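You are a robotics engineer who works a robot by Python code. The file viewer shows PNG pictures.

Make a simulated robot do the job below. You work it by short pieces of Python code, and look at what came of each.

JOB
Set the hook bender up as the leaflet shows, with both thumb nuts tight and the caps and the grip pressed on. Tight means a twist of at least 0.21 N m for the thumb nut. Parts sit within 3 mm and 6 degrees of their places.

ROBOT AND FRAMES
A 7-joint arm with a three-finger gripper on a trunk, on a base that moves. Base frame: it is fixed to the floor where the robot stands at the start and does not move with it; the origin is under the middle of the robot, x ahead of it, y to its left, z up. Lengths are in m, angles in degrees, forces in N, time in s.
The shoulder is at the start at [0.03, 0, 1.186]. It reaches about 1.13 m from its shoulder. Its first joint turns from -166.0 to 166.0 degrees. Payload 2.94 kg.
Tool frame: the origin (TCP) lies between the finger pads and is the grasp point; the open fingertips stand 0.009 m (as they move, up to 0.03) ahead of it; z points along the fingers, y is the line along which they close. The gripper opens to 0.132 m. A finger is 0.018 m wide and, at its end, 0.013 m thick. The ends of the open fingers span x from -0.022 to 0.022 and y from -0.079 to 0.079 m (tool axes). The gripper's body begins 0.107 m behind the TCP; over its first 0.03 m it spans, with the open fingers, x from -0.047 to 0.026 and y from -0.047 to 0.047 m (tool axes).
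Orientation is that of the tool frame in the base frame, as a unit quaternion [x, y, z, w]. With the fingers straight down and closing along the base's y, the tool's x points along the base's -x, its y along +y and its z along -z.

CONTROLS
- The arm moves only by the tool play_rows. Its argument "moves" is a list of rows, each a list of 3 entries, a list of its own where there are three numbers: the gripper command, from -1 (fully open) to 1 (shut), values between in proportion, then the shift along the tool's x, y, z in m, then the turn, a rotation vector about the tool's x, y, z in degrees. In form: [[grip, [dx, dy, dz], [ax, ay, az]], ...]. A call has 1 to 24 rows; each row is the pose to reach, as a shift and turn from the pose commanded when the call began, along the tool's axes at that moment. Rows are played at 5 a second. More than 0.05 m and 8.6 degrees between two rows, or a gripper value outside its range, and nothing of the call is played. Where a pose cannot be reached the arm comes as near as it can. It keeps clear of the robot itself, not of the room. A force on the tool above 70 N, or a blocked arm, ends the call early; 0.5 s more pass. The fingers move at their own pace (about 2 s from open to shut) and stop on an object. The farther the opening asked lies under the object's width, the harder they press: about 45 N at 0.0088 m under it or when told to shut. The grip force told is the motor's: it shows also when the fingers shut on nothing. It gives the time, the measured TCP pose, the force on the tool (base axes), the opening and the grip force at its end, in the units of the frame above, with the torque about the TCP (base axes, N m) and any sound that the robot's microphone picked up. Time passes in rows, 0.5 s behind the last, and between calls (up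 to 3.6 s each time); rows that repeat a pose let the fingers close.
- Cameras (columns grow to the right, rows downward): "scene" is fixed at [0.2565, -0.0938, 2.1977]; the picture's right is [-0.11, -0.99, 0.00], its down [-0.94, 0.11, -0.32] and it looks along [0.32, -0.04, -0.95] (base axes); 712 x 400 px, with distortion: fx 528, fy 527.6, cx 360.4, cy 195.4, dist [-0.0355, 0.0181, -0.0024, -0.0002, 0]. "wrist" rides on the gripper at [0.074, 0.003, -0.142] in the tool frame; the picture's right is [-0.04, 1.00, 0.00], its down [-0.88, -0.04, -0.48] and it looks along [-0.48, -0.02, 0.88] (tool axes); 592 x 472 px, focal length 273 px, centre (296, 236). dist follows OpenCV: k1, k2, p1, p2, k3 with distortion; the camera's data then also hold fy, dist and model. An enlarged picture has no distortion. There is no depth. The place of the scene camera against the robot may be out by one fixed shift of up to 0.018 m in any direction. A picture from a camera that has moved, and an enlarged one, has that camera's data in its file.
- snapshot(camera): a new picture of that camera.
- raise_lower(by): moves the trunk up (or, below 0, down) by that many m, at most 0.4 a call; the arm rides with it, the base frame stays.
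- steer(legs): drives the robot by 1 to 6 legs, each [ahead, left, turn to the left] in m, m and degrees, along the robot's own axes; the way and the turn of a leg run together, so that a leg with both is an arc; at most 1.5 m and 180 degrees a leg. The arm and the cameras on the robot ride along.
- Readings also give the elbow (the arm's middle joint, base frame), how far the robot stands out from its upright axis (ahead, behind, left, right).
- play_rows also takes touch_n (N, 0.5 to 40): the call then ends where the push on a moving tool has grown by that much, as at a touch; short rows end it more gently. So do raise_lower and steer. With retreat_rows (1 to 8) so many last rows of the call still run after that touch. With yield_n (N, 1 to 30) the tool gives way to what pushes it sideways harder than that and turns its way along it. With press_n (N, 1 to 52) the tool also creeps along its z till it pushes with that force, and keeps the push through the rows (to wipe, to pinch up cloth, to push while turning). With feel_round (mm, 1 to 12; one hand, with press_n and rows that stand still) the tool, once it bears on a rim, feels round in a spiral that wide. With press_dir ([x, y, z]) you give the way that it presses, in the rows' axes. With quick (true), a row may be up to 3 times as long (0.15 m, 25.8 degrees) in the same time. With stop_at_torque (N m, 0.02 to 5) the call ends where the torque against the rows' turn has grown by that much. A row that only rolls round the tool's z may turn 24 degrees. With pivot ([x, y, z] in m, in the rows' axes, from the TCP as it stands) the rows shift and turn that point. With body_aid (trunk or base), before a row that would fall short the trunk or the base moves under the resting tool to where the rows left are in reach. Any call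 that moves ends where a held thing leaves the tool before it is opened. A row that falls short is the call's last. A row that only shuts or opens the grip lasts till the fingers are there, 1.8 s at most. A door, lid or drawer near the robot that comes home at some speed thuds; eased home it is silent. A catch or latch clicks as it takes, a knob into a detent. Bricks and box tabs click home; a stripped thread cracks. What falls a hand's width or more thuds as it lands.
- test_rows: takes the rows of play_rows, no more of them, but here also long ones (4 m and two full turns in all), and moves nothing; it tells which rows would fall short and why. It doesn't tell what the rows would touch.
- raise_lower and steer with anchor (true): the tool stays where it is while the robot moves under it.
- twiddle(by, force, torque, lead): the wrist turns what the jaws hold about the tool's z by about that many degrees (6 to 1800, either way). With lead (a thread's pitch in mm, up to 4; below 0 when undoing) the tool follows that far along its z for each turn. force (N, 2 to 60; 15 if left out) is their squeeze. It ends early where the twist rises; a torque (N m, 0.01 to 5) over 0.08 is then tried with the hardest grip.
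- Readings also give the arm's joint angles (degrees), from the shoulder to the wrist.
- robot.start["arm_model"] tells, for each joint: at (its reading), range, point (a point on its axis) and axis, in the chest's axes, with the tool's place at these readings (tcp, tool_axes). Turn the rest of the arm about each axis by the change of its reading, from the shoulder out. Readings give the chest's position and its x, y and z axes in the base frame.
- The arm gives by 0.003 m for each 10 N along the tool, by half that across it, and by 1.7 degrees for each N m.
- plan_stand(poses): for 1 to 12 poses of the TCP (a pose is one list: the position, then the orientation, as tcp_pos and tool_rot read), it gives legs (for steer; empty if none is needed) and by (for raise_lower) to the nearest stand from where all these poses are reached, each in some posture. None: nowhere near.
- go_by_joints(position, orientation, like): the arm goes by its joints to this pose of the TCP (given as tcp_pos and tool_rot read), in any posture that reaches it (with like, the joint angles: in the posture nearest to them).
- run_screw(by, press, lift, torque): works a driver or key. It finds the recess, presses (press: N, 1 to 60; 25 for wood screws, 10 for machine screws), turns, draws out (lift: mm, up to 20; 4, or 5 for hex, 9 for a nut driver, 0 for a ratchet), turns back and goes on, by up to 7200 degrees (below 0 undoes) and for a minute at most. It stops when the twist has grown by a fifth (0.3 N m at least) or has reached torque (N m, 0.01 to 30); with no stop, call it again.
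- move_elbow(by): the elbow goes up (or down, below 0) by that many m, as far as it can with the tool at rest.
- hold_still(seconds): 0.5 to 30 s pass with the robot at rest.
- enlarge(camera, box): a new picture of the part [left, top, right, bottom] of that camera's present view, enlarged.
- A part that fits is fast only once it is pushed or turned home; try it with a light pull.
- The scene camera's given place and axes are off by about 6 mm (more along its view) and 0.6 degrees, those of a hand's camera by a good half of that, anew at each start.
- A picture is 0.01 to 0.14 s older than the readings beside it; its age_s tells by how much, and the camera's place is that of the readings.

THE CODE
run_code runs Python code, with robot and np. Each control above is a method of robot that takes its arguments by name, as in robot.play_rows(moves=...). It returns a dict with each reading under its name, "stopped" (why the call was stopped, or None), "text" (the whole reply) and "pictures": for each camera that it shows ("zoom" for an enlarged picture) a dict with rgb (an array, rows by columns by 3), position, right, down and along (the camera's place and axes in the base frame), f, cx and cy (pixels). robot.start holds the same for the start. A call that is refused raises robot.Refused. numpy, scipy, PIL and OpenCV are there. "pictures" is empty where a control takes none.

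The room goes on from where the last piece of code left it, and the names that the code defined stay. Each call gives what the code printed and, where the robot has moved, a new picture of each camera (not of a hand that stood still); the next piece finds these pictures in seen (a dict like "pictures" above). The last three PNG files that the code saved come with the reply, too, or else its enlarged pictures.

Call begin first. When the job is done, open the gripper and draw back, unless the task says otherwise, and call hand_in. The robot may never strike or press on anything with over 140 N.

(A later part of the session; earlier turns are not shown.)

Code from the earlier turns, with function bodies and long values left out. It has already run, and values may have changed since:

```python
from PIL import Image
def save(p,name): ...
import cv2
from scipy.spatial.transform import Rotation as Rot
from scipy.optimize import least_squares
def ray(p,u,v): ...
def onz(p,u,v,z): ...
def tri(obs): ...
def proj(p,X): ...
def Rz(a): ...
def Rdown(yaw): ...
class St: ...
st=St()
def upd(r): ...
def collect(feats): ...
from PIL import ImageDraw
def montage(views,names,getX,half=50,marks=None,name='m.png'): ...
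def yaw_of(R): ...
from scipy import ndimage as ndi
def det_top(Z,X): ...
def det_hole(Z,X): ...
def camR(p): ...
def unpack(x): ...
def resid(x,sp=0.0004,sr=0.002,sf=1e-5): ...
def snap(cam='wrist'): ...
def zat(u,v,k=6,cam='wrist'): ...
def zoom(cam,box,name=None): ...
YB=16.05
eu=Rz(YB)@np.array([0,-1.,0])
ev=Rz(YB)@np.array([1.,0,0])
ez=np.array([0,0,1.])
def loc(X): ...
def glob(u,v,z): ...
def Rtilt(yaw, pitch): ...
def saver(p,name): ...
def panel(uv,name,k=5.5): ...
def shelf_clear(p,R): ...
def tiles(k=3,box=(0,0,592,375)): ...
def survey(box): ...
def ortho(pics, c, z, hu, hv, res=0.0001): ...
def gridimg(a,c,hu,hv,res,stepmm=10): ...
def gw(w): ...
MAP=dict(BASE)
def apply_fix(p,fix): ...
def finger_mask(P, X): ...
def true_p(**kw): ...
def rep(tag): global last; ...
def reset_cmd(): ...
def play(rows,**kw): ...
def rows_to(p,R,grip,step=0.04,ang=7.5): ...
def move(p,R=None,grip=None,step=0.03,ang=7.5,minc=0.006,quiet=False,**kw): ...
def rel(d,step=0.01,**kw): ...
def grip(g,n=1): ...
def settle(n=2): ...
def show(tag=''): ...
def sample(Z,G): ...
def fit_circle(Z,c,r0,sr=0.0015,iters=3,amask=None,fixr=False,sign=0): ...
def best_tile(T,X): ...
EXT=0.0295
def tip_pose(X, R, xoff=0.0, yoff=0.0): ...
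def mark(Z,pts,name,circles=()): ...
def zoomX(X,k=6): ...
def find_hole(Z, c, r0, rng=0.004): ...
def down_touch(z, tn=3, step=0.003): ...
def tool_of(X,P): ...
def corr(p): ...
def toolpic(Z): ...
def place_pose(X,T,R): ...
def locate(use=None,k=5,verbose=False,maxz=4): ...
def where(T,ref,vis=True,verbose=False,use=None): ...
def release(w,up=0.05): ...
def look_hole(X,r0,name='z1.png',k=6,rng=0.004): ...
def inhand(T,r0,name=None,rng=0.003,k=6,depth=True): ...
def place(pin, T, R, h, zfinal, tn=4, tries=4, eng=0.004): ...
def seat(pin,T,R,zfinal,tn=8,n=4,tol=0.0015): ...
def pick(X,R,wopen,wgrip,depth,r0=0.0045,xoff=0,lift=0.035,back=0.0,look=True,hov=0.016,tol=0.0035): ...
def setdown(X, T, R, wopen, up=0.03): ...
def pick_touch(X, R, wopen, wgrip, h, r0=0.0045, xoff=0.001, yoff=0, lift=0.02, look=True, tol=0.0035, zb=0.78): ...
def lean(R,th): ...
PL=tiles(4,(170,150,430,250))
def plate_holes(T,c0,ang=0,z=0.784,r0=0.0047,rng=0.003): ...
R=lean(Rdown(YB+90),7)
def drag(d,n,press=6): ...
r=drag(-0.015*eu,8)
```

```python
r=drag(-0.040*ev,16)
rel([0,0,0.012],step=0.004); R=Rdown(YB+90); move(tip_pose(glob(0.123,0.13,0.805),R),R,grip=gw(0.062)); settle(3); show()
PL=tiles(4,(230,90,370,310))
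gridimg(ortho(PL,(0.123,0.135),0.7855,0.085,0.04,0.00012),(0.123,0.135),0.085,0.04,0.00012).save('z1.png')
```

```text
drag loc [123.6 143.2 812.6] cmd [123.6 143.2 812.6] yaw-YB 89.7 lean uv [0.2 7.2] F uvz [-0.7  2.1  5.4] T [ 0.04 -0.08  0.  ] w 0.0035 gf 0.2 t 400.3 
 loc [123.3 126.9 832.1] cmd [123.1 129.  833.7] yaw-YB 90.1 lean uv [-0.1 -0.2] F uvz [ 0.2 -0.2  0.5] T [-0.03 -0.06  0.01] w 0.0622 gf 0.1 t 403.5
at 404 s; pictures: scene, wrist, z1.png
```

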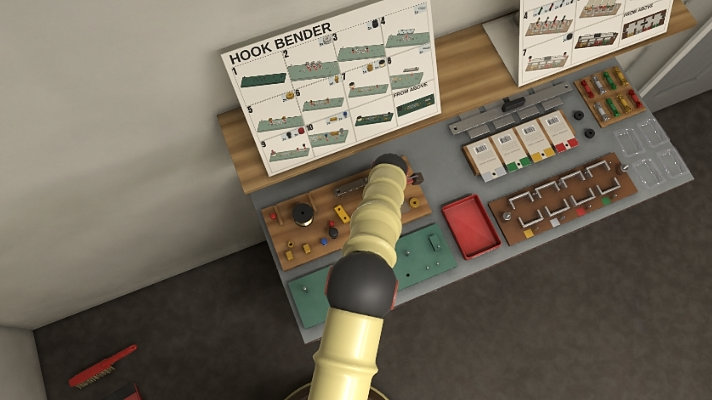

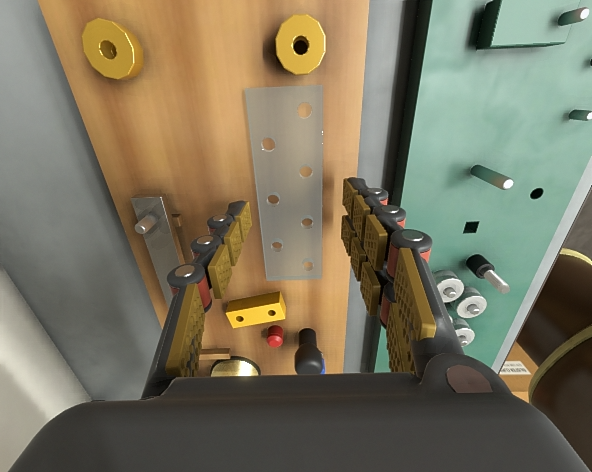

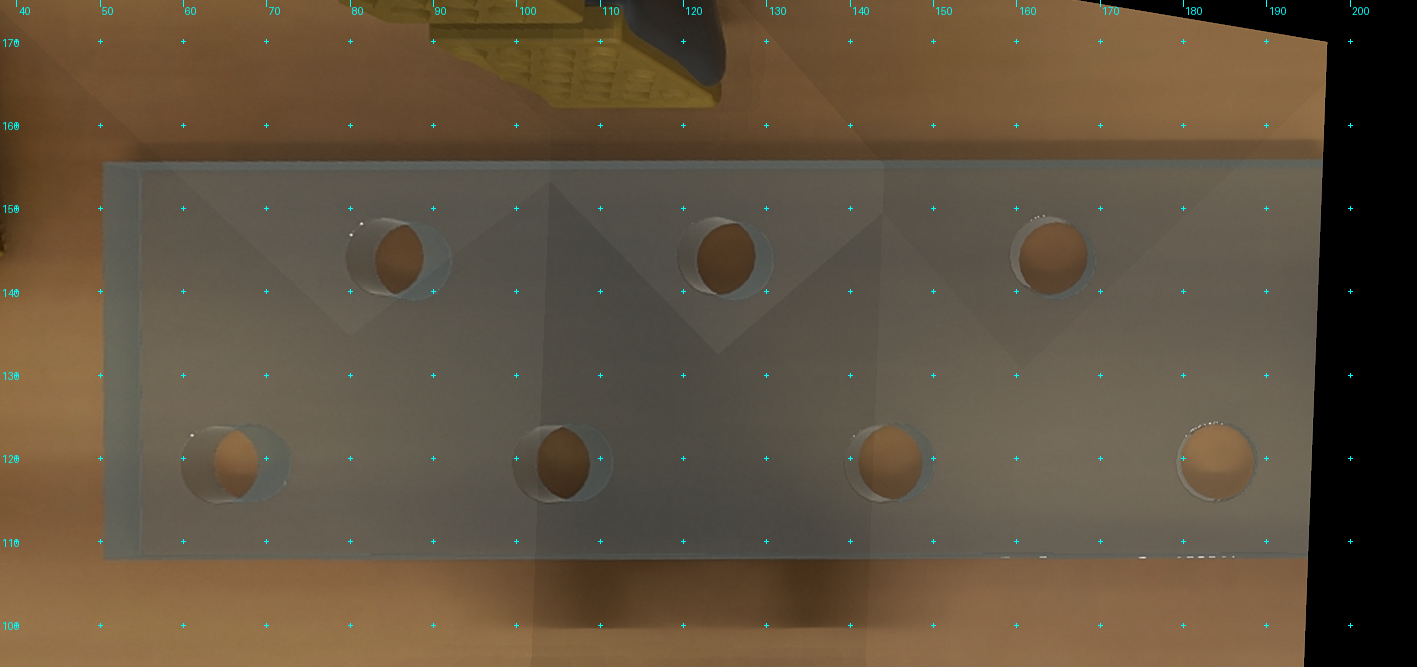

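```python
grip(gw(0.057)); X=glob(0.1241,0.1319,0.785)
move(tip_pose(X+ez*0.006,R),R,step=0.01); show()
r=rel([0,0,-0.016],step=0.002,touch_n=2.5,quiet=True); show()
grip(gw(0.0425)); settle(2); show()
Pg=snap(); TP=tool_of(X,Pg); print(TP)
rel([0,0,0.008],step=0.002); show(); rel([0,0,0.022],step=0.005); show()
zoom('wrist',[200,100,400,260],'z1.png')
```

```text
loc [123.  129.8 818.2] cmd [123.8 131.3 819.9] yaw-YB 90.1 lean uv [-0.1 -0.2] F uvz [-0.4  0.5  1.1] T [ 0.02 -0.01  0.02] w 0.0571 gf 0.1 t 405.4 
 loc [122.8 132.  809.1] cmd [123.8 131.3 809.1] yaw-YB 90.1 lean uv [-0.1 -0.1] F uvz [-0.4  0.   0.3] T [0.03 0.02 0.01] w 0.0571 gf 0.0 t 407.4 STOP stopped in row 7: the force on the tool changed by as much a
 loc [123.4 131.4 809.6] cmd [123.8 131.3 809.1] yaw-YB 90.5 lean uv [-0.3 -0. ] F uvz [-0.2 -0.6  3. ] T [-0.13 -0.12  0.01] w 0.0477 gf 23.3 t 408.6 
[0.0012 0.0004 0.0247]
 loc [123.4 132.  815.8] cmd [123.7 131.5 816.4] yaw-YB 90.4 lean uv [-0.3 -0.2] F uvz [ 0.1 -0.  -0.4] T [-0.01  0.    0.04] w 0.0477 gf 23.9 t 410.1 
 loc [122.8 130.2 840.1] cmd [123.6 131.3 839. ] yaw-YB 90.4 lean uv [-0.3 -0.2] F uvz [ 0.2 -0.4  0.2] T [ 0.01 -0.03 -0.01] w 0.0477 gf 23.2 t 411.5
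at 412 s; pictures: scene, wrist, z1.png
```

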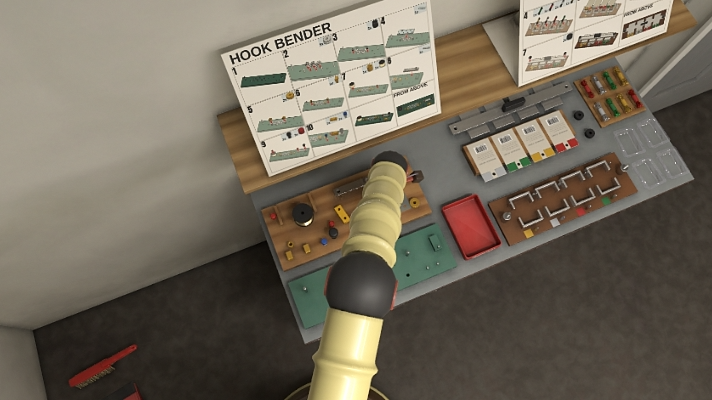

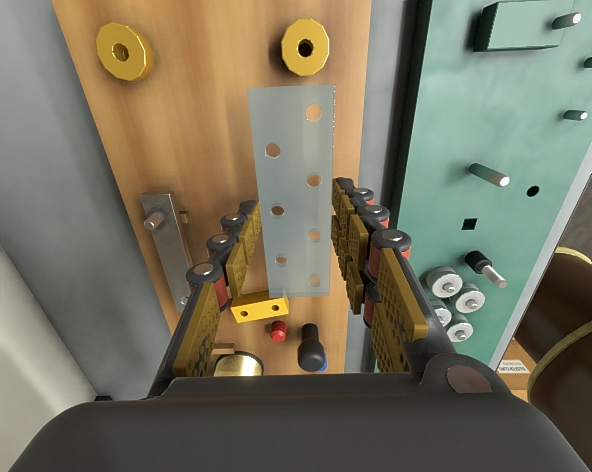

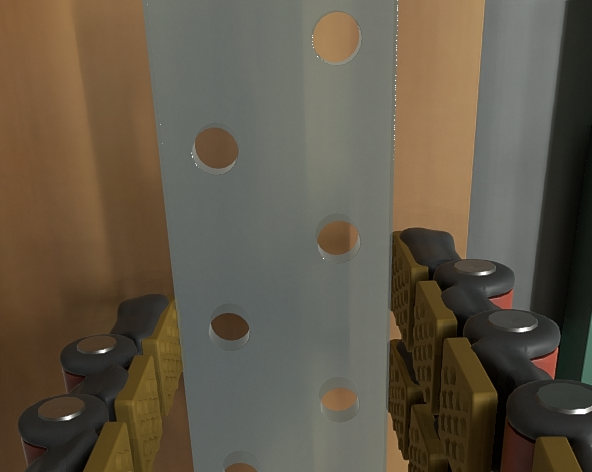

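```python
HOLES=np.array([(-60,-12.5),(-20,-12.5),(20,-12.5),(60,-12.5),(-40,12.5),(0,12.5),(40,12.5)])/1000
B=np.c_[eu,ev,ez]
def edge_search(Z,uv,nrm,sr):
    s=np.arange(-sr,sr+.01,0.25)
    q=uv[:,None,:]+nrm[:,None,:]*s[None,:,None]
    I=np.stack([ndi.map_coordinates(Z['rgb'][...,k].astype(float),[q[...,1]-.5,q[...,0]-.5],order=1,mode='nearest') for k in range(3)],-1)
    return s,I
def fit_plate(T,c,Rp,r=0.0046,th=0.005,name=None):
    # c,Rp: plate's top centre and axes in the world
    x=np.r_[np.zeros(6),r]
    A=np.linspace(0,2*np.pi,48,endpoint=False); D=np.c_[np.cos(A),np.sin(A),0*A]
    def pts(x,h,zz): return c+x[:3]+(np.r_[h,zz]+D*x[6])@(Rp@Rot.from_rotvec(x[3:6]).as_matrix()).T
    for sr in(14,6,3,2.5):
        ob=[]
        for h in HOLES:
            Z=best_tile(T,pts(x,h,0).mean(0))
            if Z is None: continue
            top=proj(Z,pts(x,h,0));bot=proj(Z,pts(x,h,-th))
            for zz,a,b in((0,top,bot),(-th,bot,top)):
                ins=np.array([cv2.pointPolygonTest(b.astype(np.float32),tuple(map(float,p)),True)>1.0 for p in a])
                t=np.roll(a,-1,0)-np.roll(a,1,0);n=np.c_[t[:,1],-t[:,0]];n/=np.linalg.norm(n,axis=1)[:,None];n*=np.sign(((a-a.mean(0))*n).sum(1))[:,None]
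                s,I=edge_search(Z,a,n,sr); ch=(I[...,0]-I[...,2])/(I.sum(2)+30)
                g=-ndi.gaussian_filter1d(ch,4,axis=1,order=1);k=g.argmax(1)
                if ins.any(): ob.append((Z,h,zz,ins,a+n*s[k][:,None],n))
        def res(x): return np.concatenate([((proj(Z,pts(x,h,zz))-m)*n).sum(1)[ins] for Z,h,zz,ins,m,n in ob])
        s_=least_squares(res,x,loss='soft_l1',f_scale=0.7,x_scale=1e-3);x=s_.x
    print('n',len(s_.fun),'med px',np.median(np.abs(s_.fun)).round(2),'r',x[6])
    if name:
        Z=ob[len(ob)//3][0]; im=Image.fromarray(Z['rgb']);d=ImageDraw.Draw(im)
        for h in HOLES:
            for zz,col in((0,'cyan'),(-th,'red')):
                for u,v in proj(Z,pts(x,h,zz)): d.point([u,v],fill=col)
        im.save(name)
    return c+x[:3],Rp@Rot.from_rotvec(x[3:6]).as_matrix()
PL=tiles(4,(240,90,360,310)); P=PL[0]
c,Rp=fit_plate(PL,P['tcp']+P['Rt']@TP,P['Rt']@Pg['Rt'].T@B,name='z1.png')
TPl=tool_of(c,P); RPl=P['Rt'].T@Rp
print(TPl*1000, Rot.from_matrix(B.T@Rp).as_rotvec(degrees=True), Rot.from_matrix(Rdown(YB+90).T@B@RPl.T).as_rotvec(degrees=True))
```

```text
n 257 med px 0.26 r 0.004545298345965666
[ 1.428  -0.0291 24.6052] [-0.221  -0.1461  0.1539] [ 0.0018 -0.3865 -0.0733]
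at 412 s; pictures: z1.png
```

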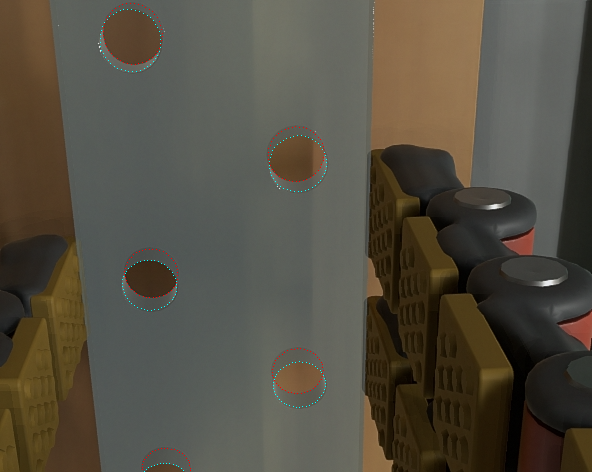

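```python
R=B@RPl.T; PC=glob(0,-0.025+0.0125,0.8188)
move(glob(0.12,0.11,0.885),st.Rc); move(place_pose(PC+ez*0.04,TPl,R),R,step=0.02); move(place_pose(PC+ez*0.016,TPl,R),R,step=0.01); settle(); show()
def plate_where(use=None):
    P=locate(use=use or ['sqR','hole','pivot','b1','b2','stop','sqL','post'],verbose=True)
    c=P['tcp']+P['Rt']@TPl; print('plate',((loc(c)-loc(PC))*1000).round(2),'rot',Rot.from_matrix(B.T@P['Rt']@RPl).as_rotvec(degrees=True).round(2))
    return P
P=plate_where(); zoom('wrist',[200,90,400,250],'z1.png')
```

```text
loc [ -1.9 -11.6 858.4] cmd [ -1.4 -12.4 859.2] yaw-YB 89.8 lean uv [0.  0.2] F uvz [-0.3  0.9 -0.7] T [ 0.02 -0.01 -0.02] w 0.0477 gf 23.4 t 417.4 
fix [-0.65 -0.32  0.13] [-0.   -0.    0.03] {'sqR': 0.1, 'post': 0.2}
plate [-0.17  0.1  14.93] rot [ 0.19 -0.41 -0.31]
at 417 s; pictures: scene, wrist, z1.png
```

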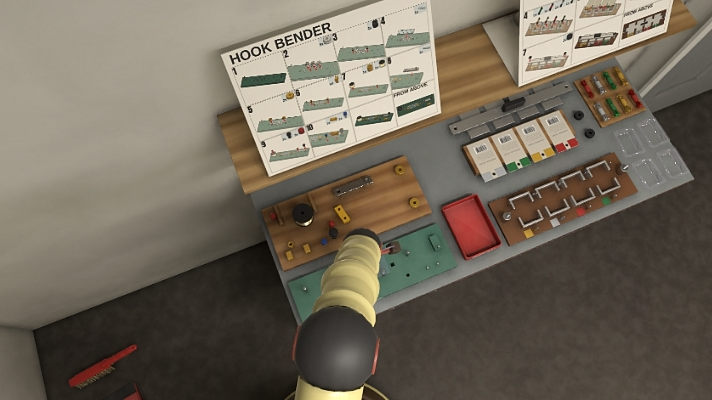

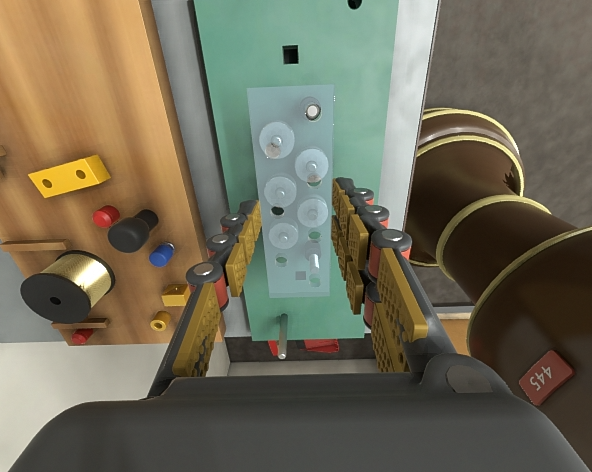

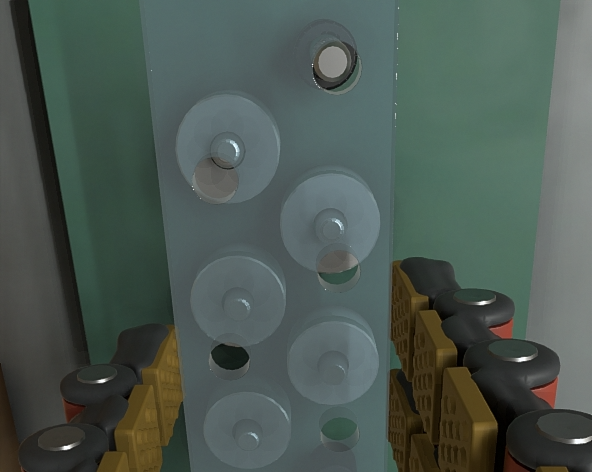

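```python
move(place_pose(PC+ez*0.009,TPl,R),R,step=0.004); show()
r=move(place_pose(np.r_[PC[:2],0.808],TPl,R),R,step=0.0015,touch_n=2,quiet=True); show(); P=plate_where(); zoom('wrist',[200,90,400,250],'z1.png')
```

```text
loc [ -0.4 -12.6 852.6] cmd [ -1.1 -12.5 852.4] yaw-YB 89.8 lean uv [0.  0.2] F uvz [-0.2  0.1 -0.3] T [ 0.03  0.   -0.01] w 0.0477 gf 23.3 t 418.2 
 loc [ -2.  -13.8 834.4] cmd [ -1.3 -12.5 834.4] yaw-YB 89.8 lean uv [0.  0.2] F uvz [ 0.1 -0.7  0.2] T [-0.02  0.01 -0.05] w 0.0477 gf 23.1 t 421.9 STOP stopped in row 14: the force on the tool changed by as much 
fix [-0.06  0.63 -0.05] [0.01 0.   0.  ] {'sqR': 0.1}
plate [-0.94 -0.45 -9.2 ] rot [ 0.2  -0.46 -0.31]
at 422 s; pictures: scene, wrist, z1.png
```

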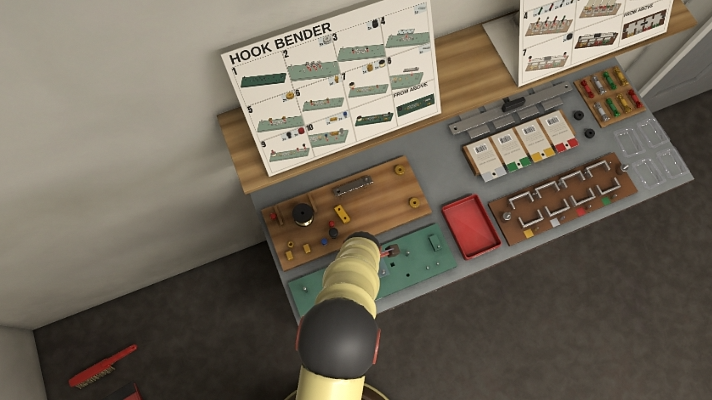

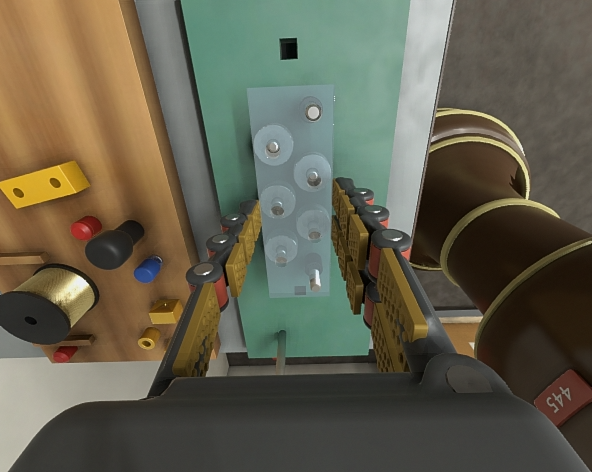

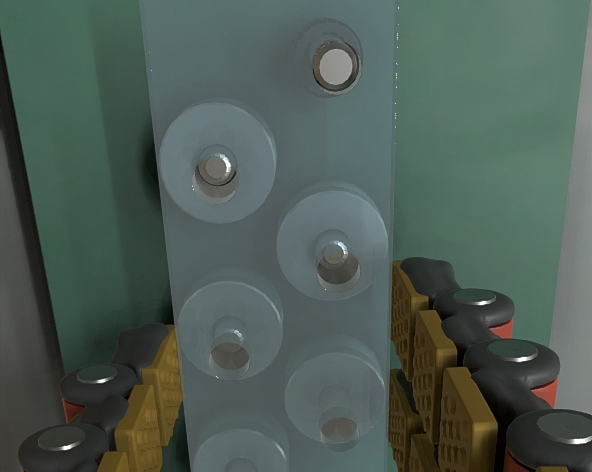

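```python
for i in range(5):
    r=move(place_pose(np.r_[PC[:2],0.7975],TPl,R),R,step=0.0015,touch_n=3.5,quiet=True); show()
    top=(st.p+st.R@TPl)[2]; print(top)
    if top<0.7995: break
P=plate_where(); zoom('wrist',[200,90,400,250],'z1.png')
```

```text
loc [ -1.8 -13.3 829.2] cmd [ -1.3 -12.5 829.2] yaw-YB 90.1 lean uv [-0.3  0.2] F uvz [ 0.5 -0.7 -1.1] T [-0.01  0.    0.  ] w 0.0477 gf 23.4 t 423.6 STOP stopped in row 6: the force on the tool changed by as much a
0.8045879541086578
 loc [ -1.7 -13.2 829.2] cmd [ -1.3 -12.5 829.2] yaw-YB 90.1 lean uv [-0.3  0.2] F uvz [-0.1 -0.4 -0.9] T [ 0.02  0.   -0.01] w 0.0477 gf 23.9 t 424.6 STOP stopped in row 2: the force on the tool changed by as much a
0.8045879541086578
 loc [ -1.8 -13.  829.2] cmd [ -1.3 -12.5 829.2] yaw-YB 90.0 lean uv [-0.2  0.1] F uvz [0.  0.1 0.4] T [-0.01  0.05  0.01] w 0.0477 gf 23.8 t 425.5 STOP stopped in row 2: the force on the tool changed by as much a
0.8045893786145286
 loc [ -1.7 -13.1 829.2] cmd [ -1.3 -12.5 829.2] yaw-YB 90.0 lean uv [-0.2  0.1] F uvz [-0.7  0.4 -0.4] T [-0.03  0.01  0.02] w 0.0477 gf 23.1 t 426.5 STOP stopped in row 2: the force on the tool changed by as much a
0.8045893786145286
 loc [ -1.5 -13.  828.9] cmd [ -1.3 -12.5 828.9] yaw-YB 90.1 lean uv [-0.3  0.2] F uvz [ 0.  -1.  -0.2] T [0.02 0.01 0.02] w 0.0477 gf 23.0 t 427.6 STOP stopped in row 3: the force on the tool changed by as much a
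0.8042879541086577
fix [-0.05  0.28 -0.03] [0. 0. 0.] {'sqR': 0.0}
plate [ -0.69   0.11 -14.63] rot [ 0.18 -0.14 -0.08]
at 428 s; pictures: scene, wrist, z1.png
```

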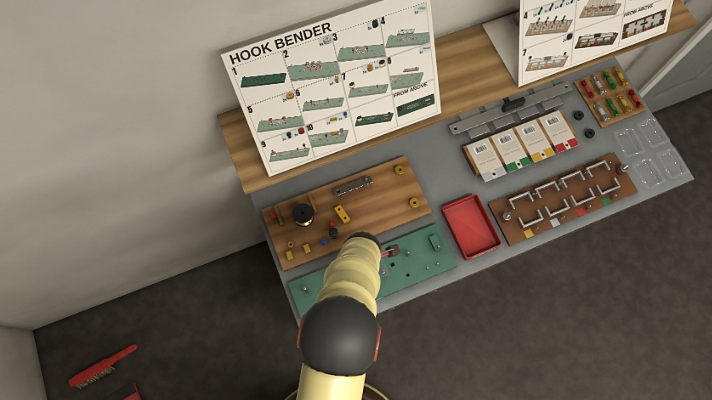

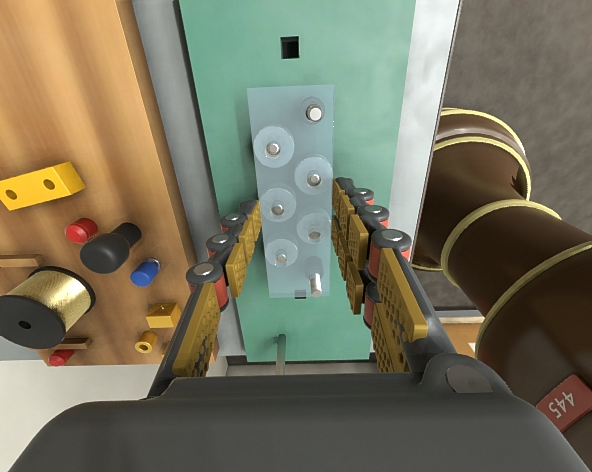

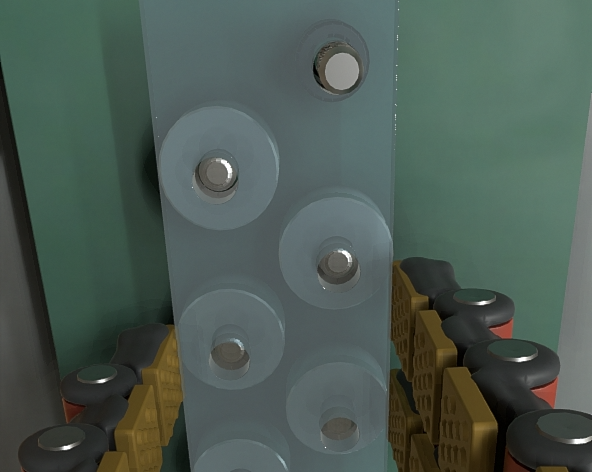

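```python
def wiggle(c_off,rad,press,n=12,turns=1):
    rows=[]
    for i in range(n):
        a=2*np.pi*turns*i/(n-2); d=np.asarray(c_off)+(rad*(np.cos(a)*eu+np.sin(a)*ev) if i<n-2 else 0)
        rows.append([st.grip,list(map(float,st.Rc.T@d)),[0,0,0]])
    c0=st.c.copy();Rc=st.Rc.copy()
    r=play(rows,press_n=press,press_dir=list(map(float,st.Rc.T@(-ez))))
    st.Rc=Rc; st.c[:2]=(c0+c_off)[:2]; show('wiggle'); return r
wiggle(0.0003*eu,0.0007,4); print((st.p+st.R@TPl)[2]); P=plate_where(); zoom('wrist',[200,90,400,250],'z1.png')
```

```text
wiggle loc [ -1.3 -11.6 825.5] cmd [ -1.  -12.5 825.5] yaw-YB 90.0 lean uv [-0.2  0.1] F uvz [-0.7  0.2  5. ] T [ 0.01  0.11 -0.01] w 0.0477 gf 23.2 t 430.1 
0.8008893786145286
fix [ 0.23 -0.12 -2.42] [-0.01 -0.   -0.01] {'sqR': 0.1, 'sqL': 0.2}
plate [ -0.14   0.57 -20.91] rot [ 0.12 -0.15 -0.05]
at 430 s; pictures: scene, wrist, z1.png
```

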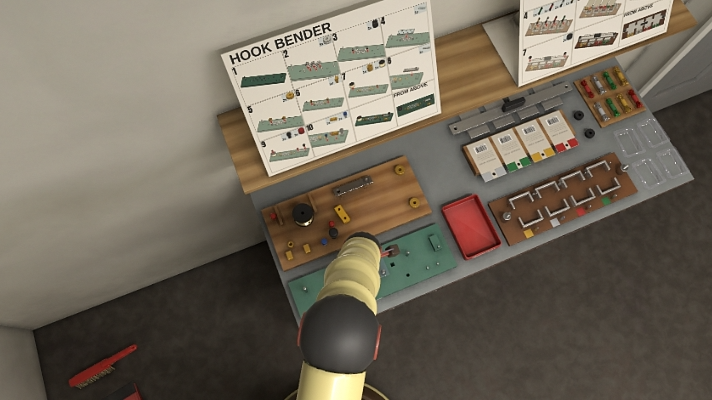

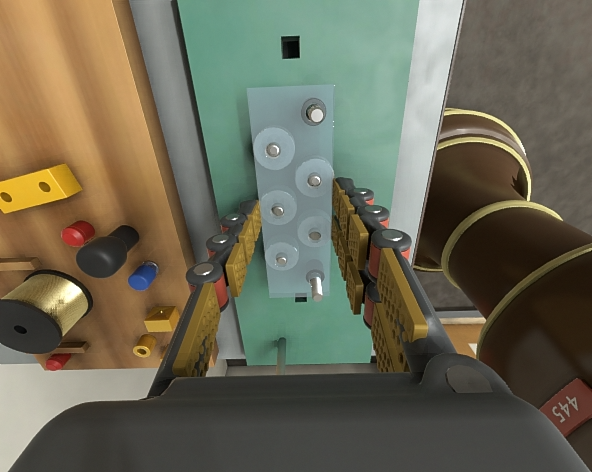

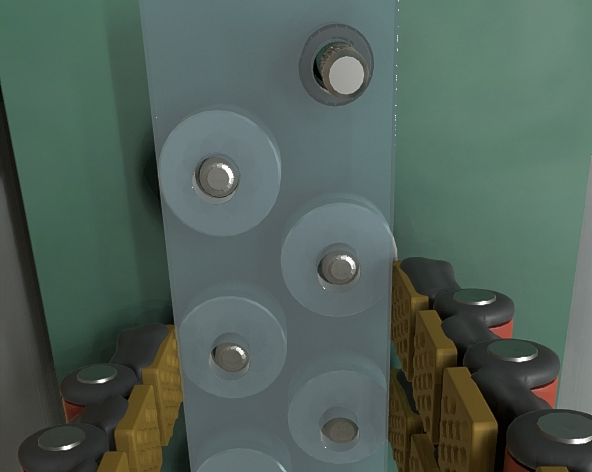

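```python
settle(3); show(); release(0.058,0.06)
move(glob(0.0,-0.02,0.90),Rdown(YB+30)); R=Rtilt(YB,40); move(tip_pose(glob(0.0,-0.01,0.865),R),R,grip=gw(0.11)); settle(2); show()
P=snap(); print(loc(P['position']))
Z=zoomX(glob(0.04,-0.02,0.797),4.5); save(Z,'z1.png'); Z2=zoomX(glob(-0.04,-0.02,0.797),4.5); save(Z2,'z2.png')
```

```text
loc [ -1.2 -11.6 825.6] cmd [ -1.  -12.5 825.5] yaw-YB 90.0 lean uv [-0.2  0.1] F uvz [0.2 0.2 1.9] T [-0.01  0.05  0.01] w 0.0477 gf 23.4 t 430.8 
 loc [ -1.5 -29.  887.1] cmd [ -0.3 -28.9 887.5] yaw-YB 0.3 lean uv [-0.3 36.7] F uvz [ 1.1 -0.  -0.2] T [0. 0. 0.] w 0.1102 gf 0.0 t 439.2 
[-0.004  -0.1775  0.9502]
at 439 s; pictures: scene, wrist, z1.png, z2.png
```

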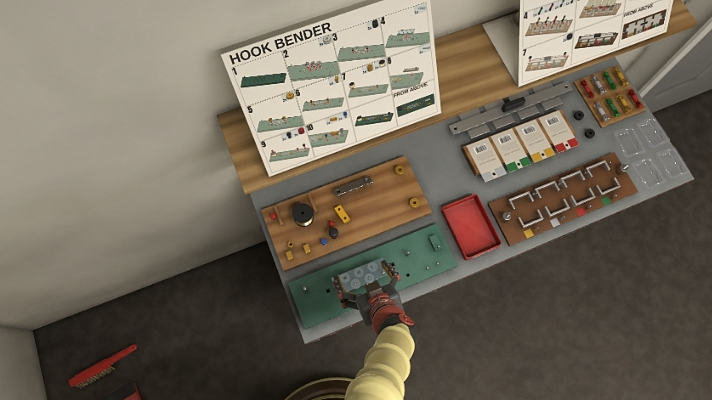

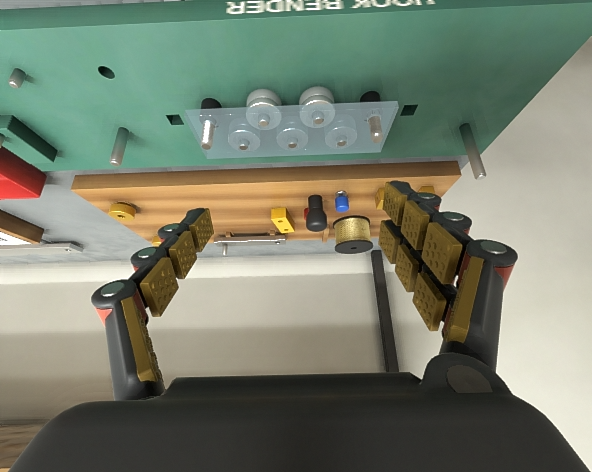

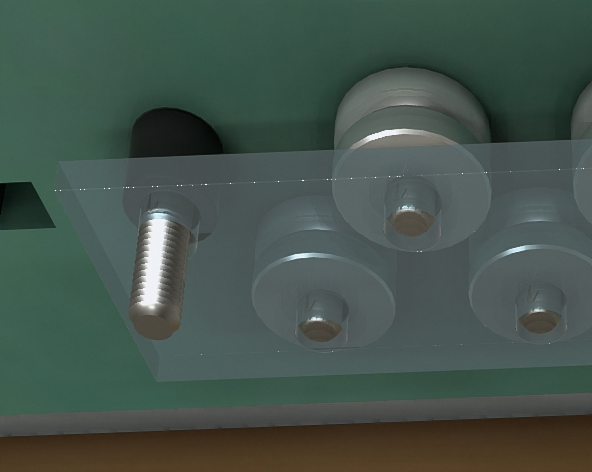

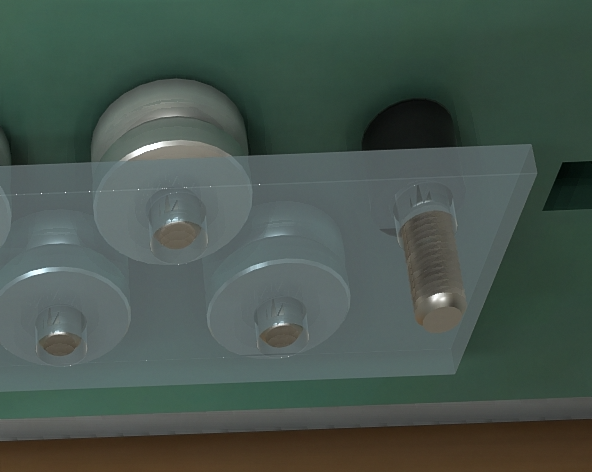

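```python
P=locate(use=['sqR','sqL','hole','pivot','post','b2'],verbose=True,maxz=6); fx=st.fix
Zf=apply_fix(Z,fx);Z2f=apply_fix(Z2,fx)
def onv(p,u,v,vv):
    o,d=ray(p,u,v); t=(vv-loc(o)[1])/(d@ev); return loc(o+t*d)*1000
print(onv(Zf,58,162,-0.0365),onv(Zf,54,191,-0.0365),onv(Zf,158,381,0.0115))
print(onv(Z2f,531,144,-0.0365),onv(Z2f,536,173,-0.0365),onv(Z2f,455,374,0.0115))
Z3=apply_fix(zoomX(glob(0.06,-0.025,0.797),6),fx); Z4=apply_fix(zoomX(glob(-0.06,-0.025,0.797),6),fx)
def big(Z,circles,name,box=(146,116,446,356),s=3):
    a=np.clip((Z['rgb'].astype(float)/255)**0.8*1.25*255,0,255).astype(np.uint8)
    im=Image.fromarray(a).crop(box).resize(((box[2]-box[0])*s,(box[3]-box[1])*s),Image.BICUBIC);d=ImageDraw.Draw(im)
    A=np.linspace(0,2*np.pi,36,endpoint=False)
    for c,r,col in circles:
        for u,v in (proj(Z,c+r*(np.cos(A)[:,None]*eu+np.sin(A)[:,None]*ev))-box[:2])*s: d.ellipse([u-1,v-1,u+1,v+1],fill=col)
    im.save(name)
big(Z3,[(glob(0.06,-0.025,0.793),0.0073,'red'),(glob(0.06,-0.025,0.780),0.0073,'yellow'),(glob(0.06,-0.025,0.798),0.0047,'cyan')],'z1.png')
big(Z4,[(glob(-0.06,-0.025,0.793),0.0073,'red'),(glob(-0.06,-0.025,0.780),0.0073,'yellow'),(glob(-0.06,-0.025,0.798),0.0047,'cyan')],'z2.png')
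```

```text
fix [-0.11 -0.22 -0.38] [-0.    0.    0.06] {'hole': 0.6, 'sqL': 0.1, 'sqR': 0.5, 'post': 22.1, 'pivot': 30.0, 'b2': 0.4}
[ 73.1474 -36.5    796.1597] [ 73.0185 -36.5    802.034 ] [ 73.005   11.5    800.3153]
[-73.5771 -36.5    795.7966] [-73.3667 -36.5    801.6865] [-73.8364  11.5    800.3229]
at 439 s; pictures: z1.png, z2.png
```

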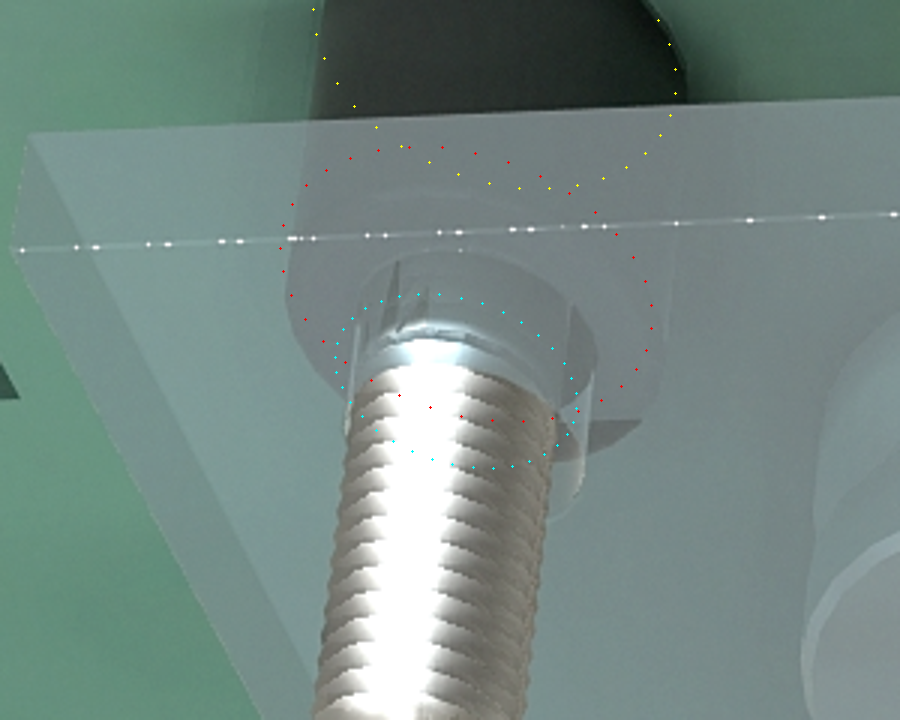

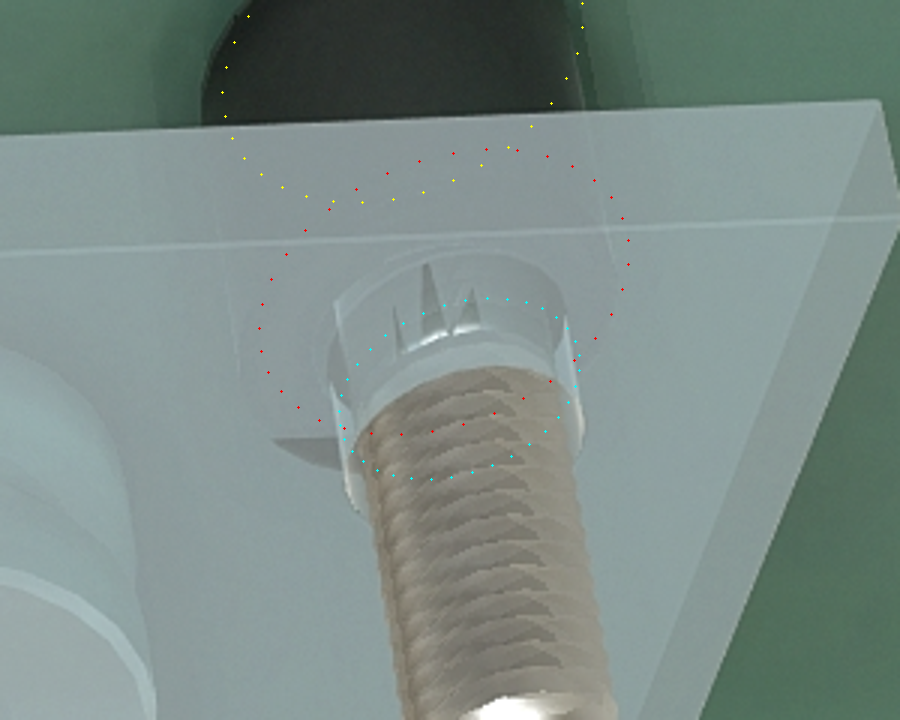

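```python
zs=np.arange(0.803,0.816,0.00002)
for ZZ,u0 in((Z3,0.06),(Z4,-0.06)):
    G=np.array([[glob(u0+du,-0.025-np.sqrt(0.004**2-du**2),z) for z in zs] for du in np.linspace(-0.002,0.002,9)])
    I=sample(ZZ,G).mean(2); I=I-ndi.gaussian_filter1d(I,60,axis=1)
    ps=np.arange(0.7,3,0.01); amp=[np.abs((I*np.exp(2j*np.pi*zs*1000/p)).sum(1)).sum() for p in ps]; print('pitch',ps[np.argmax(amp)])
move(glob(0.05,0.0,0.92),Rtilt(YB,15)); R=Rdown(YB); move(glob(0.216,0.10,0.87),R,grip=gw(0.038))
X=glob(0.216,0.1215,0.792); move(tip_pose(X+ez*0.016,R),R); settle(1)
c,Z=look_hole(X,0.0044); gridimg(ortho(Z,loc(c)[:2],0.792,0.025,0.025,0.00006),loc(c)[:2],0.025,0.025,0.00006,5).save('z2.png')
```

```text
pitch 1.2500000000000004
pitch 1.2500000000000004
seen at [217.3 122.  792. ] r 4.420 q 0.96
at 445 s; pictures: scene, wrist, z1.png, z2.png
```

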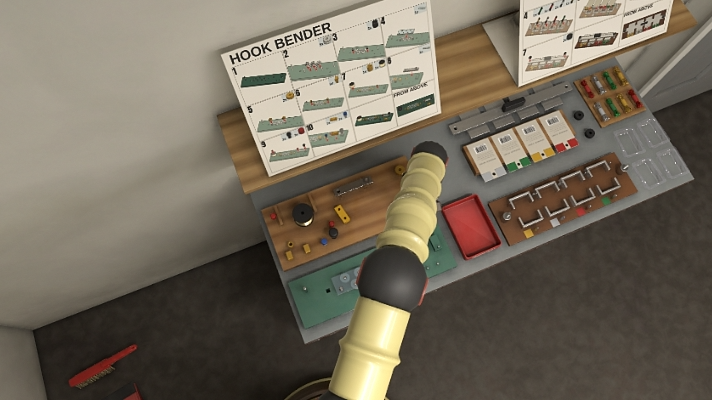

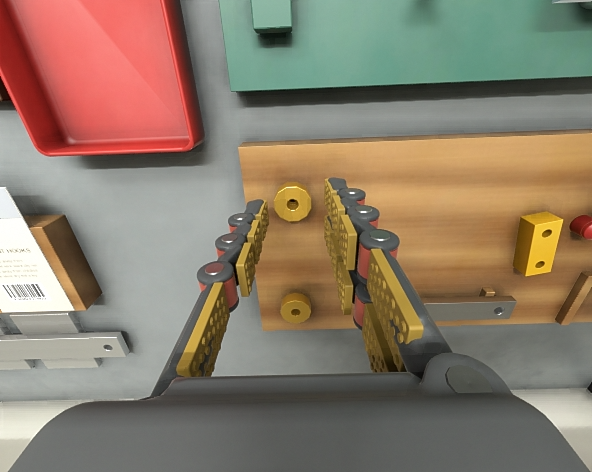

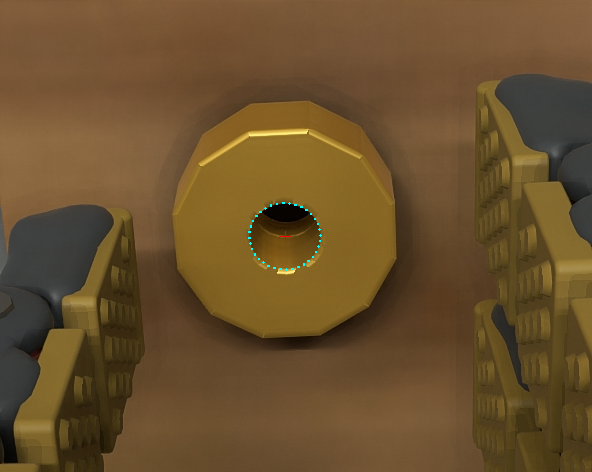

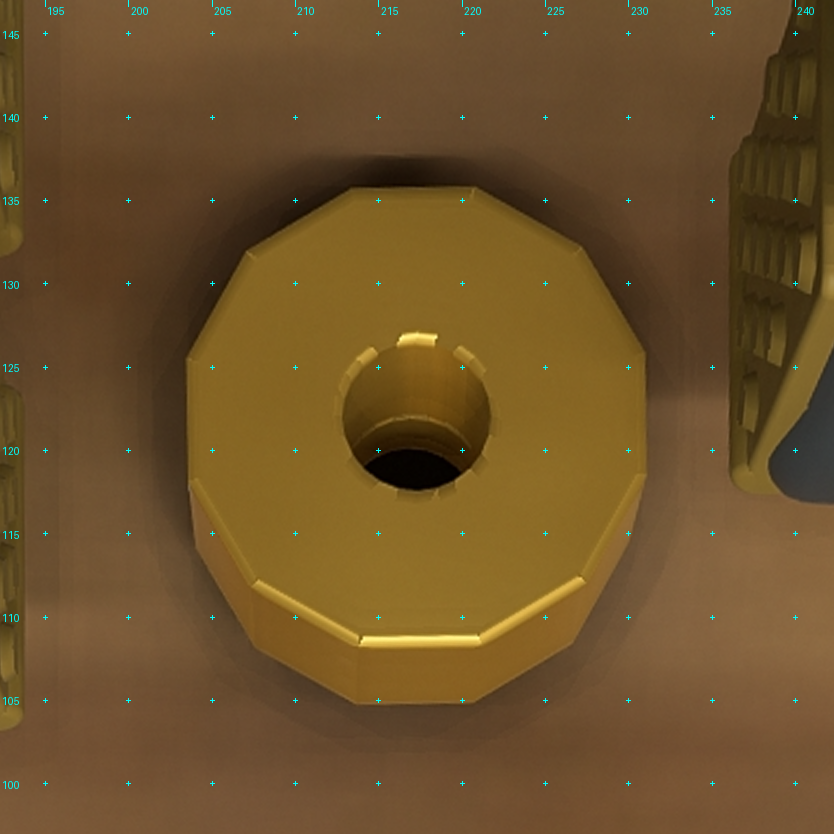

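```python
T=pick(c,R,0.037,0.021,0.008,r0=0.0044); TH=inhand(T,0.00441,'z2.png',depth=False)
R=Rdown(YB)
move(glob(0.15,0.06,0.89),R); move(place_pose(MAP['sR']+[0,0,0.04],TH,R),R); settle(1); show(); print(st.r['text'])
where(TH,MAP['sR'],use=['sqR','hole','pivot','b1','b2','stop','sqL','sL'],verbose=True)
```

```text
seen at [217.3 122.9 792. ] r 4.436 q 0.96
down loc [217.8 122.8 811.9] cmd [217.4 122.9 813.3] yaw-YB -0.1 lean uv [-0.  -0.1] F uvz [-0.9  1.   0.2] T [-0.02  0.04  0.01] w 0.0368 gf 0.1 t 448.6 
gripped loc [217.8 123.  811.6] cmd [217.4 122.9 813.3] yaw-YB -0.1 lean uv [-0.1 -0.2] F uvz [-0.8 -0.5 -0.1] T [-0.01  0.   -0.02] w 0.0262 gf 20.5 t 450.0 
lifted loc [215.2 123.1 848.4] cmd [217.1 122.9 848.3] yaw-YB -0.1 lean uv [-0.1 -0.2] F uvz [ 0.5 -0.9 -0.2] T [ 0.03 -0.02  0.04] w 0.0262 gf 20.4 t 451.3 
in hand [-0.59  0.49 20.36] r 4.433 q 0.94
 loc [ 60.5 -26.2 879.3] cmd [ 60.4 -25.7 879.2] yaw-YB -0.2 lean uv [ 0.2 -0. ] F uvz [ 1.1  0.6 -0.6] T [ 0.01 -0.04  0.  ] w 0.0262 gf 20.5 t 454.5 
clock: 454.5
tcp_pos: [0.5196, -0.1999, 0.8793]
tool_rot: [-0.138, 0.99, -0.002, 0.0]
wrist_force: [0.9, -0.9, -0.6]
mean force: [-0.2, -0.04, -0.62]
wrist_torque: [0.01, -0.04, 0.0]
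gripper_width: 0.0262
grasp_force: 20.5
joint angles: [22.4, 20.6, 35.8, 94.8, -0.1, 28.4, -38.4]
elbow: [0.2947, -0.1104, 1.493]
joints allow a turn about the tool's z of: [210.0, -130.0]
trunk travel left (down, up): [-0.256, 0.284]
robot x, y, heading: [-0.0001, -0.0022, -0.2]
stands out: [0.583, 0.27, 0.27, 0.27]
chest position: [0.0057, 0.0005, 1.1918]
chest axes: [[1.0, 0.0, -0.0045], [0.0, 1.0, 0.0007], [0.0045, -0.0007, 1.0]]
fix [-0.03 -0.15 -1.15] [ 0.   -0.01  0.09] {'pivot': 0.7, 'sL': 0.3, 'hole': 0.3, 'b2': 0.3, 'b1': 0.2, 'sqL': 0.2}
  part rel. target (mm) [ 0.75 -0.63 38.56]
at 455 s; pictures: scene, wrist, z1.png, z2.png
```

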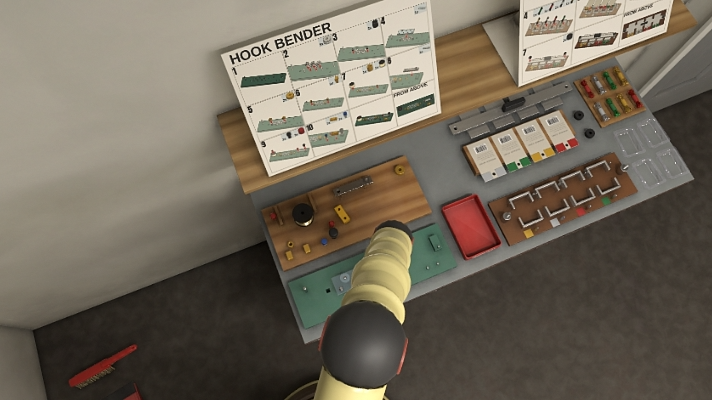

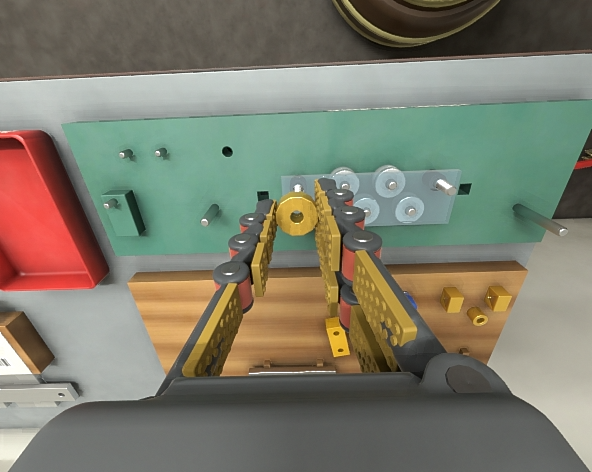

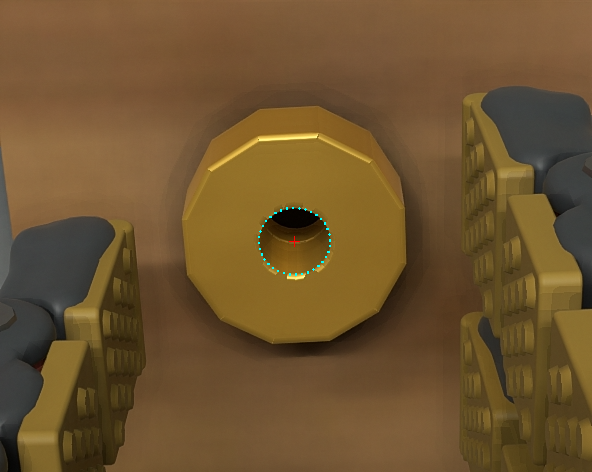

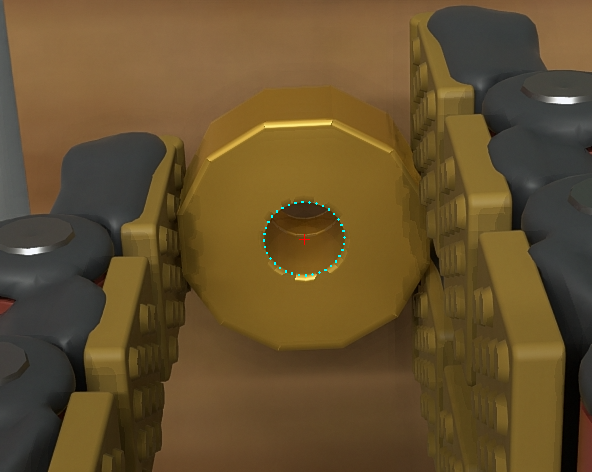

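```python
R=Rdown(YB+115); NU=['sqR','hole','pivot','b1','b2','stop','sqL','post']
move(place_pose(MAP['sR']+[0,0,0.03],TH,R),R); move(place_pose(MAP['sR']+[0,0,0.021],TH,R),R,step=0.005); move(place_pose(MAP['sR']+[0,0,0.015],TH,R),R,step=0.005); show()
r=move(place_pose(MAP['sR']+[0,0,0.0],TH,R),R,step=0.0015,touch_n=3,quiet=True); show(); where(TH,MAP['sR'],use=NU,verbose=True); zoom('wrist',[246,170,346,250],'z1.png')
```

```text
loc [ 58.4 -24.7 853.9] cmd [ 60.  -24.4 854.2] yaw-YB 114.9 lean uv [-0.2  0.1] F uvz [ 0.3  0.  -0.6] T [-0.02  0.01 -0.03] w 0.0262 gf 19.9 t 459.6 
 loc [ 59.1 -25.5 839.2] cmd [ 60.2 -24.3 839.2] yaw-YB 115.0 lean uv [ 0.3 -0.1] F uvz [-0.6 -0.7 -0.7] T [ 0.01  0.04 -0.01] w 0.0262 gf 20.6 t 462.1 STOP stopped in row 10: the force on the tool changed by as much 
fix [1.41 0.22 0.85] [ 0.05 -0.02  0.03] {'pivot': 1.1, 'b2': 1.0, 'sqR': 0.7, 'hole': 0.9}
  part rel. target (mm) [-0.96 -0.4   1.2 ]
at 462 s; pictures: scene, wrist, z1.png
```

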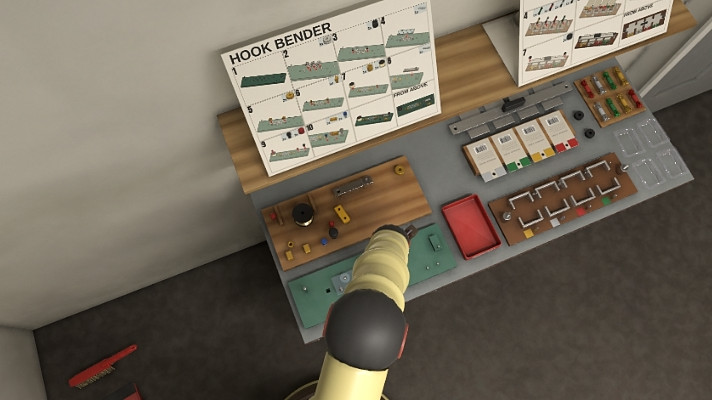

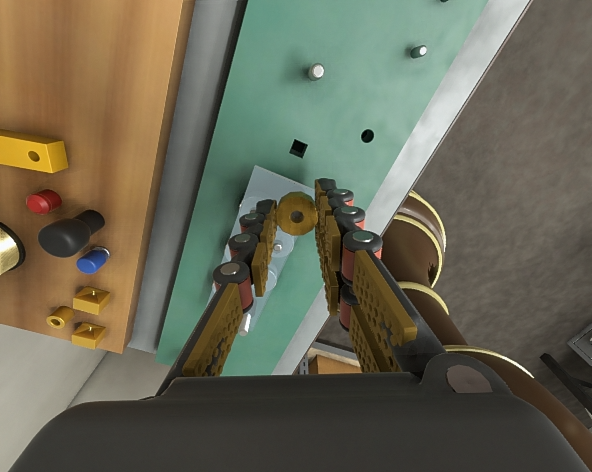

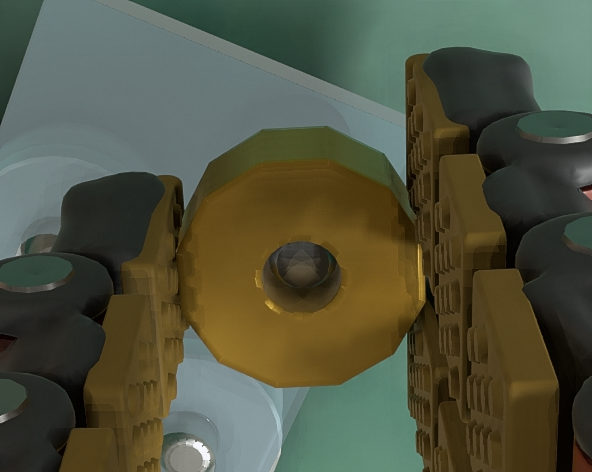

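```python
def press(n,rows=6,d=(0,0,0)):
    c0=st.c.copy();Rc=st.Rc.copy()
    r=play([[st.grip,list(map(float,st.Rc.T@np.asarray(d))),[0,0,0]]]*rows,press_n=n,press_dir=list(map(float,st.Rc.T@(-ez))))
    st.Rc=Rc; st.c[:2]=(c0+d)[:2]; show('press'); return r
r=press(4,8); print(r['text']); where(TH,MAP['sR'],use=NU,verbose=True); zoom('wrist',[246,170,346,250],'z1.png')
```

```text
press loc [ 56.9 -24.9 838.3] cmd [ 60.2 -24.3 838.3] yaw-YB 115.0 lean uv [ 0.2 -0.3] F uvz [-2.8 -3.3  4.9] T [0.01 0.05 0.02] w 0.0262 gf 21.1 t 464.0 
clock: 464.0
tcp_pos: [0.5199, -0.1961, 0.8383]
tool_rot: [0.91, -0.414, -0.001, 0.003]
wrist_force: [-3.9, 1.8, 4.9]
mean force: [-2.9, 1.94, 2.45]
wrist_torque: [0.01, 0.05, 0.02]
gripper_width: 0.0262
grasp_force: 21.1
joint angles: [22.0, 24.5, 37.6, 92.4, -0.6, 25.3, -152.5]
elbow: [0.3178, -0.1149, 1.4636]
joints allow a turn about the tool's z of: [320.0, -20.0]
trunk travel left (down, up): [-0.256, 0.284]
robot x, y, heading: [-0.0001, -0.0022, -0.2]
stands out: [0.589, 0.27, 0.271, 0.279]
chest position: [0.0053, -0.0006, 1.1916]
chest axes: [[1.0, 0.0, -0.0038], [0.0, 1.0, 0.0004], [0.0038, -0.0004, 1.0]]
fix [ 0.52 -0.68  0.19] [ 0.03 -0.02  0.04] {'pivot': 1.2, 'sqR': 0.5, 'b2': 1.2, 'hole': 0.5}
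  part rel. target (mm) [-1.39 -0.64 -1.42]
at 464 s; pictures: scene, wrist, z1.png
```

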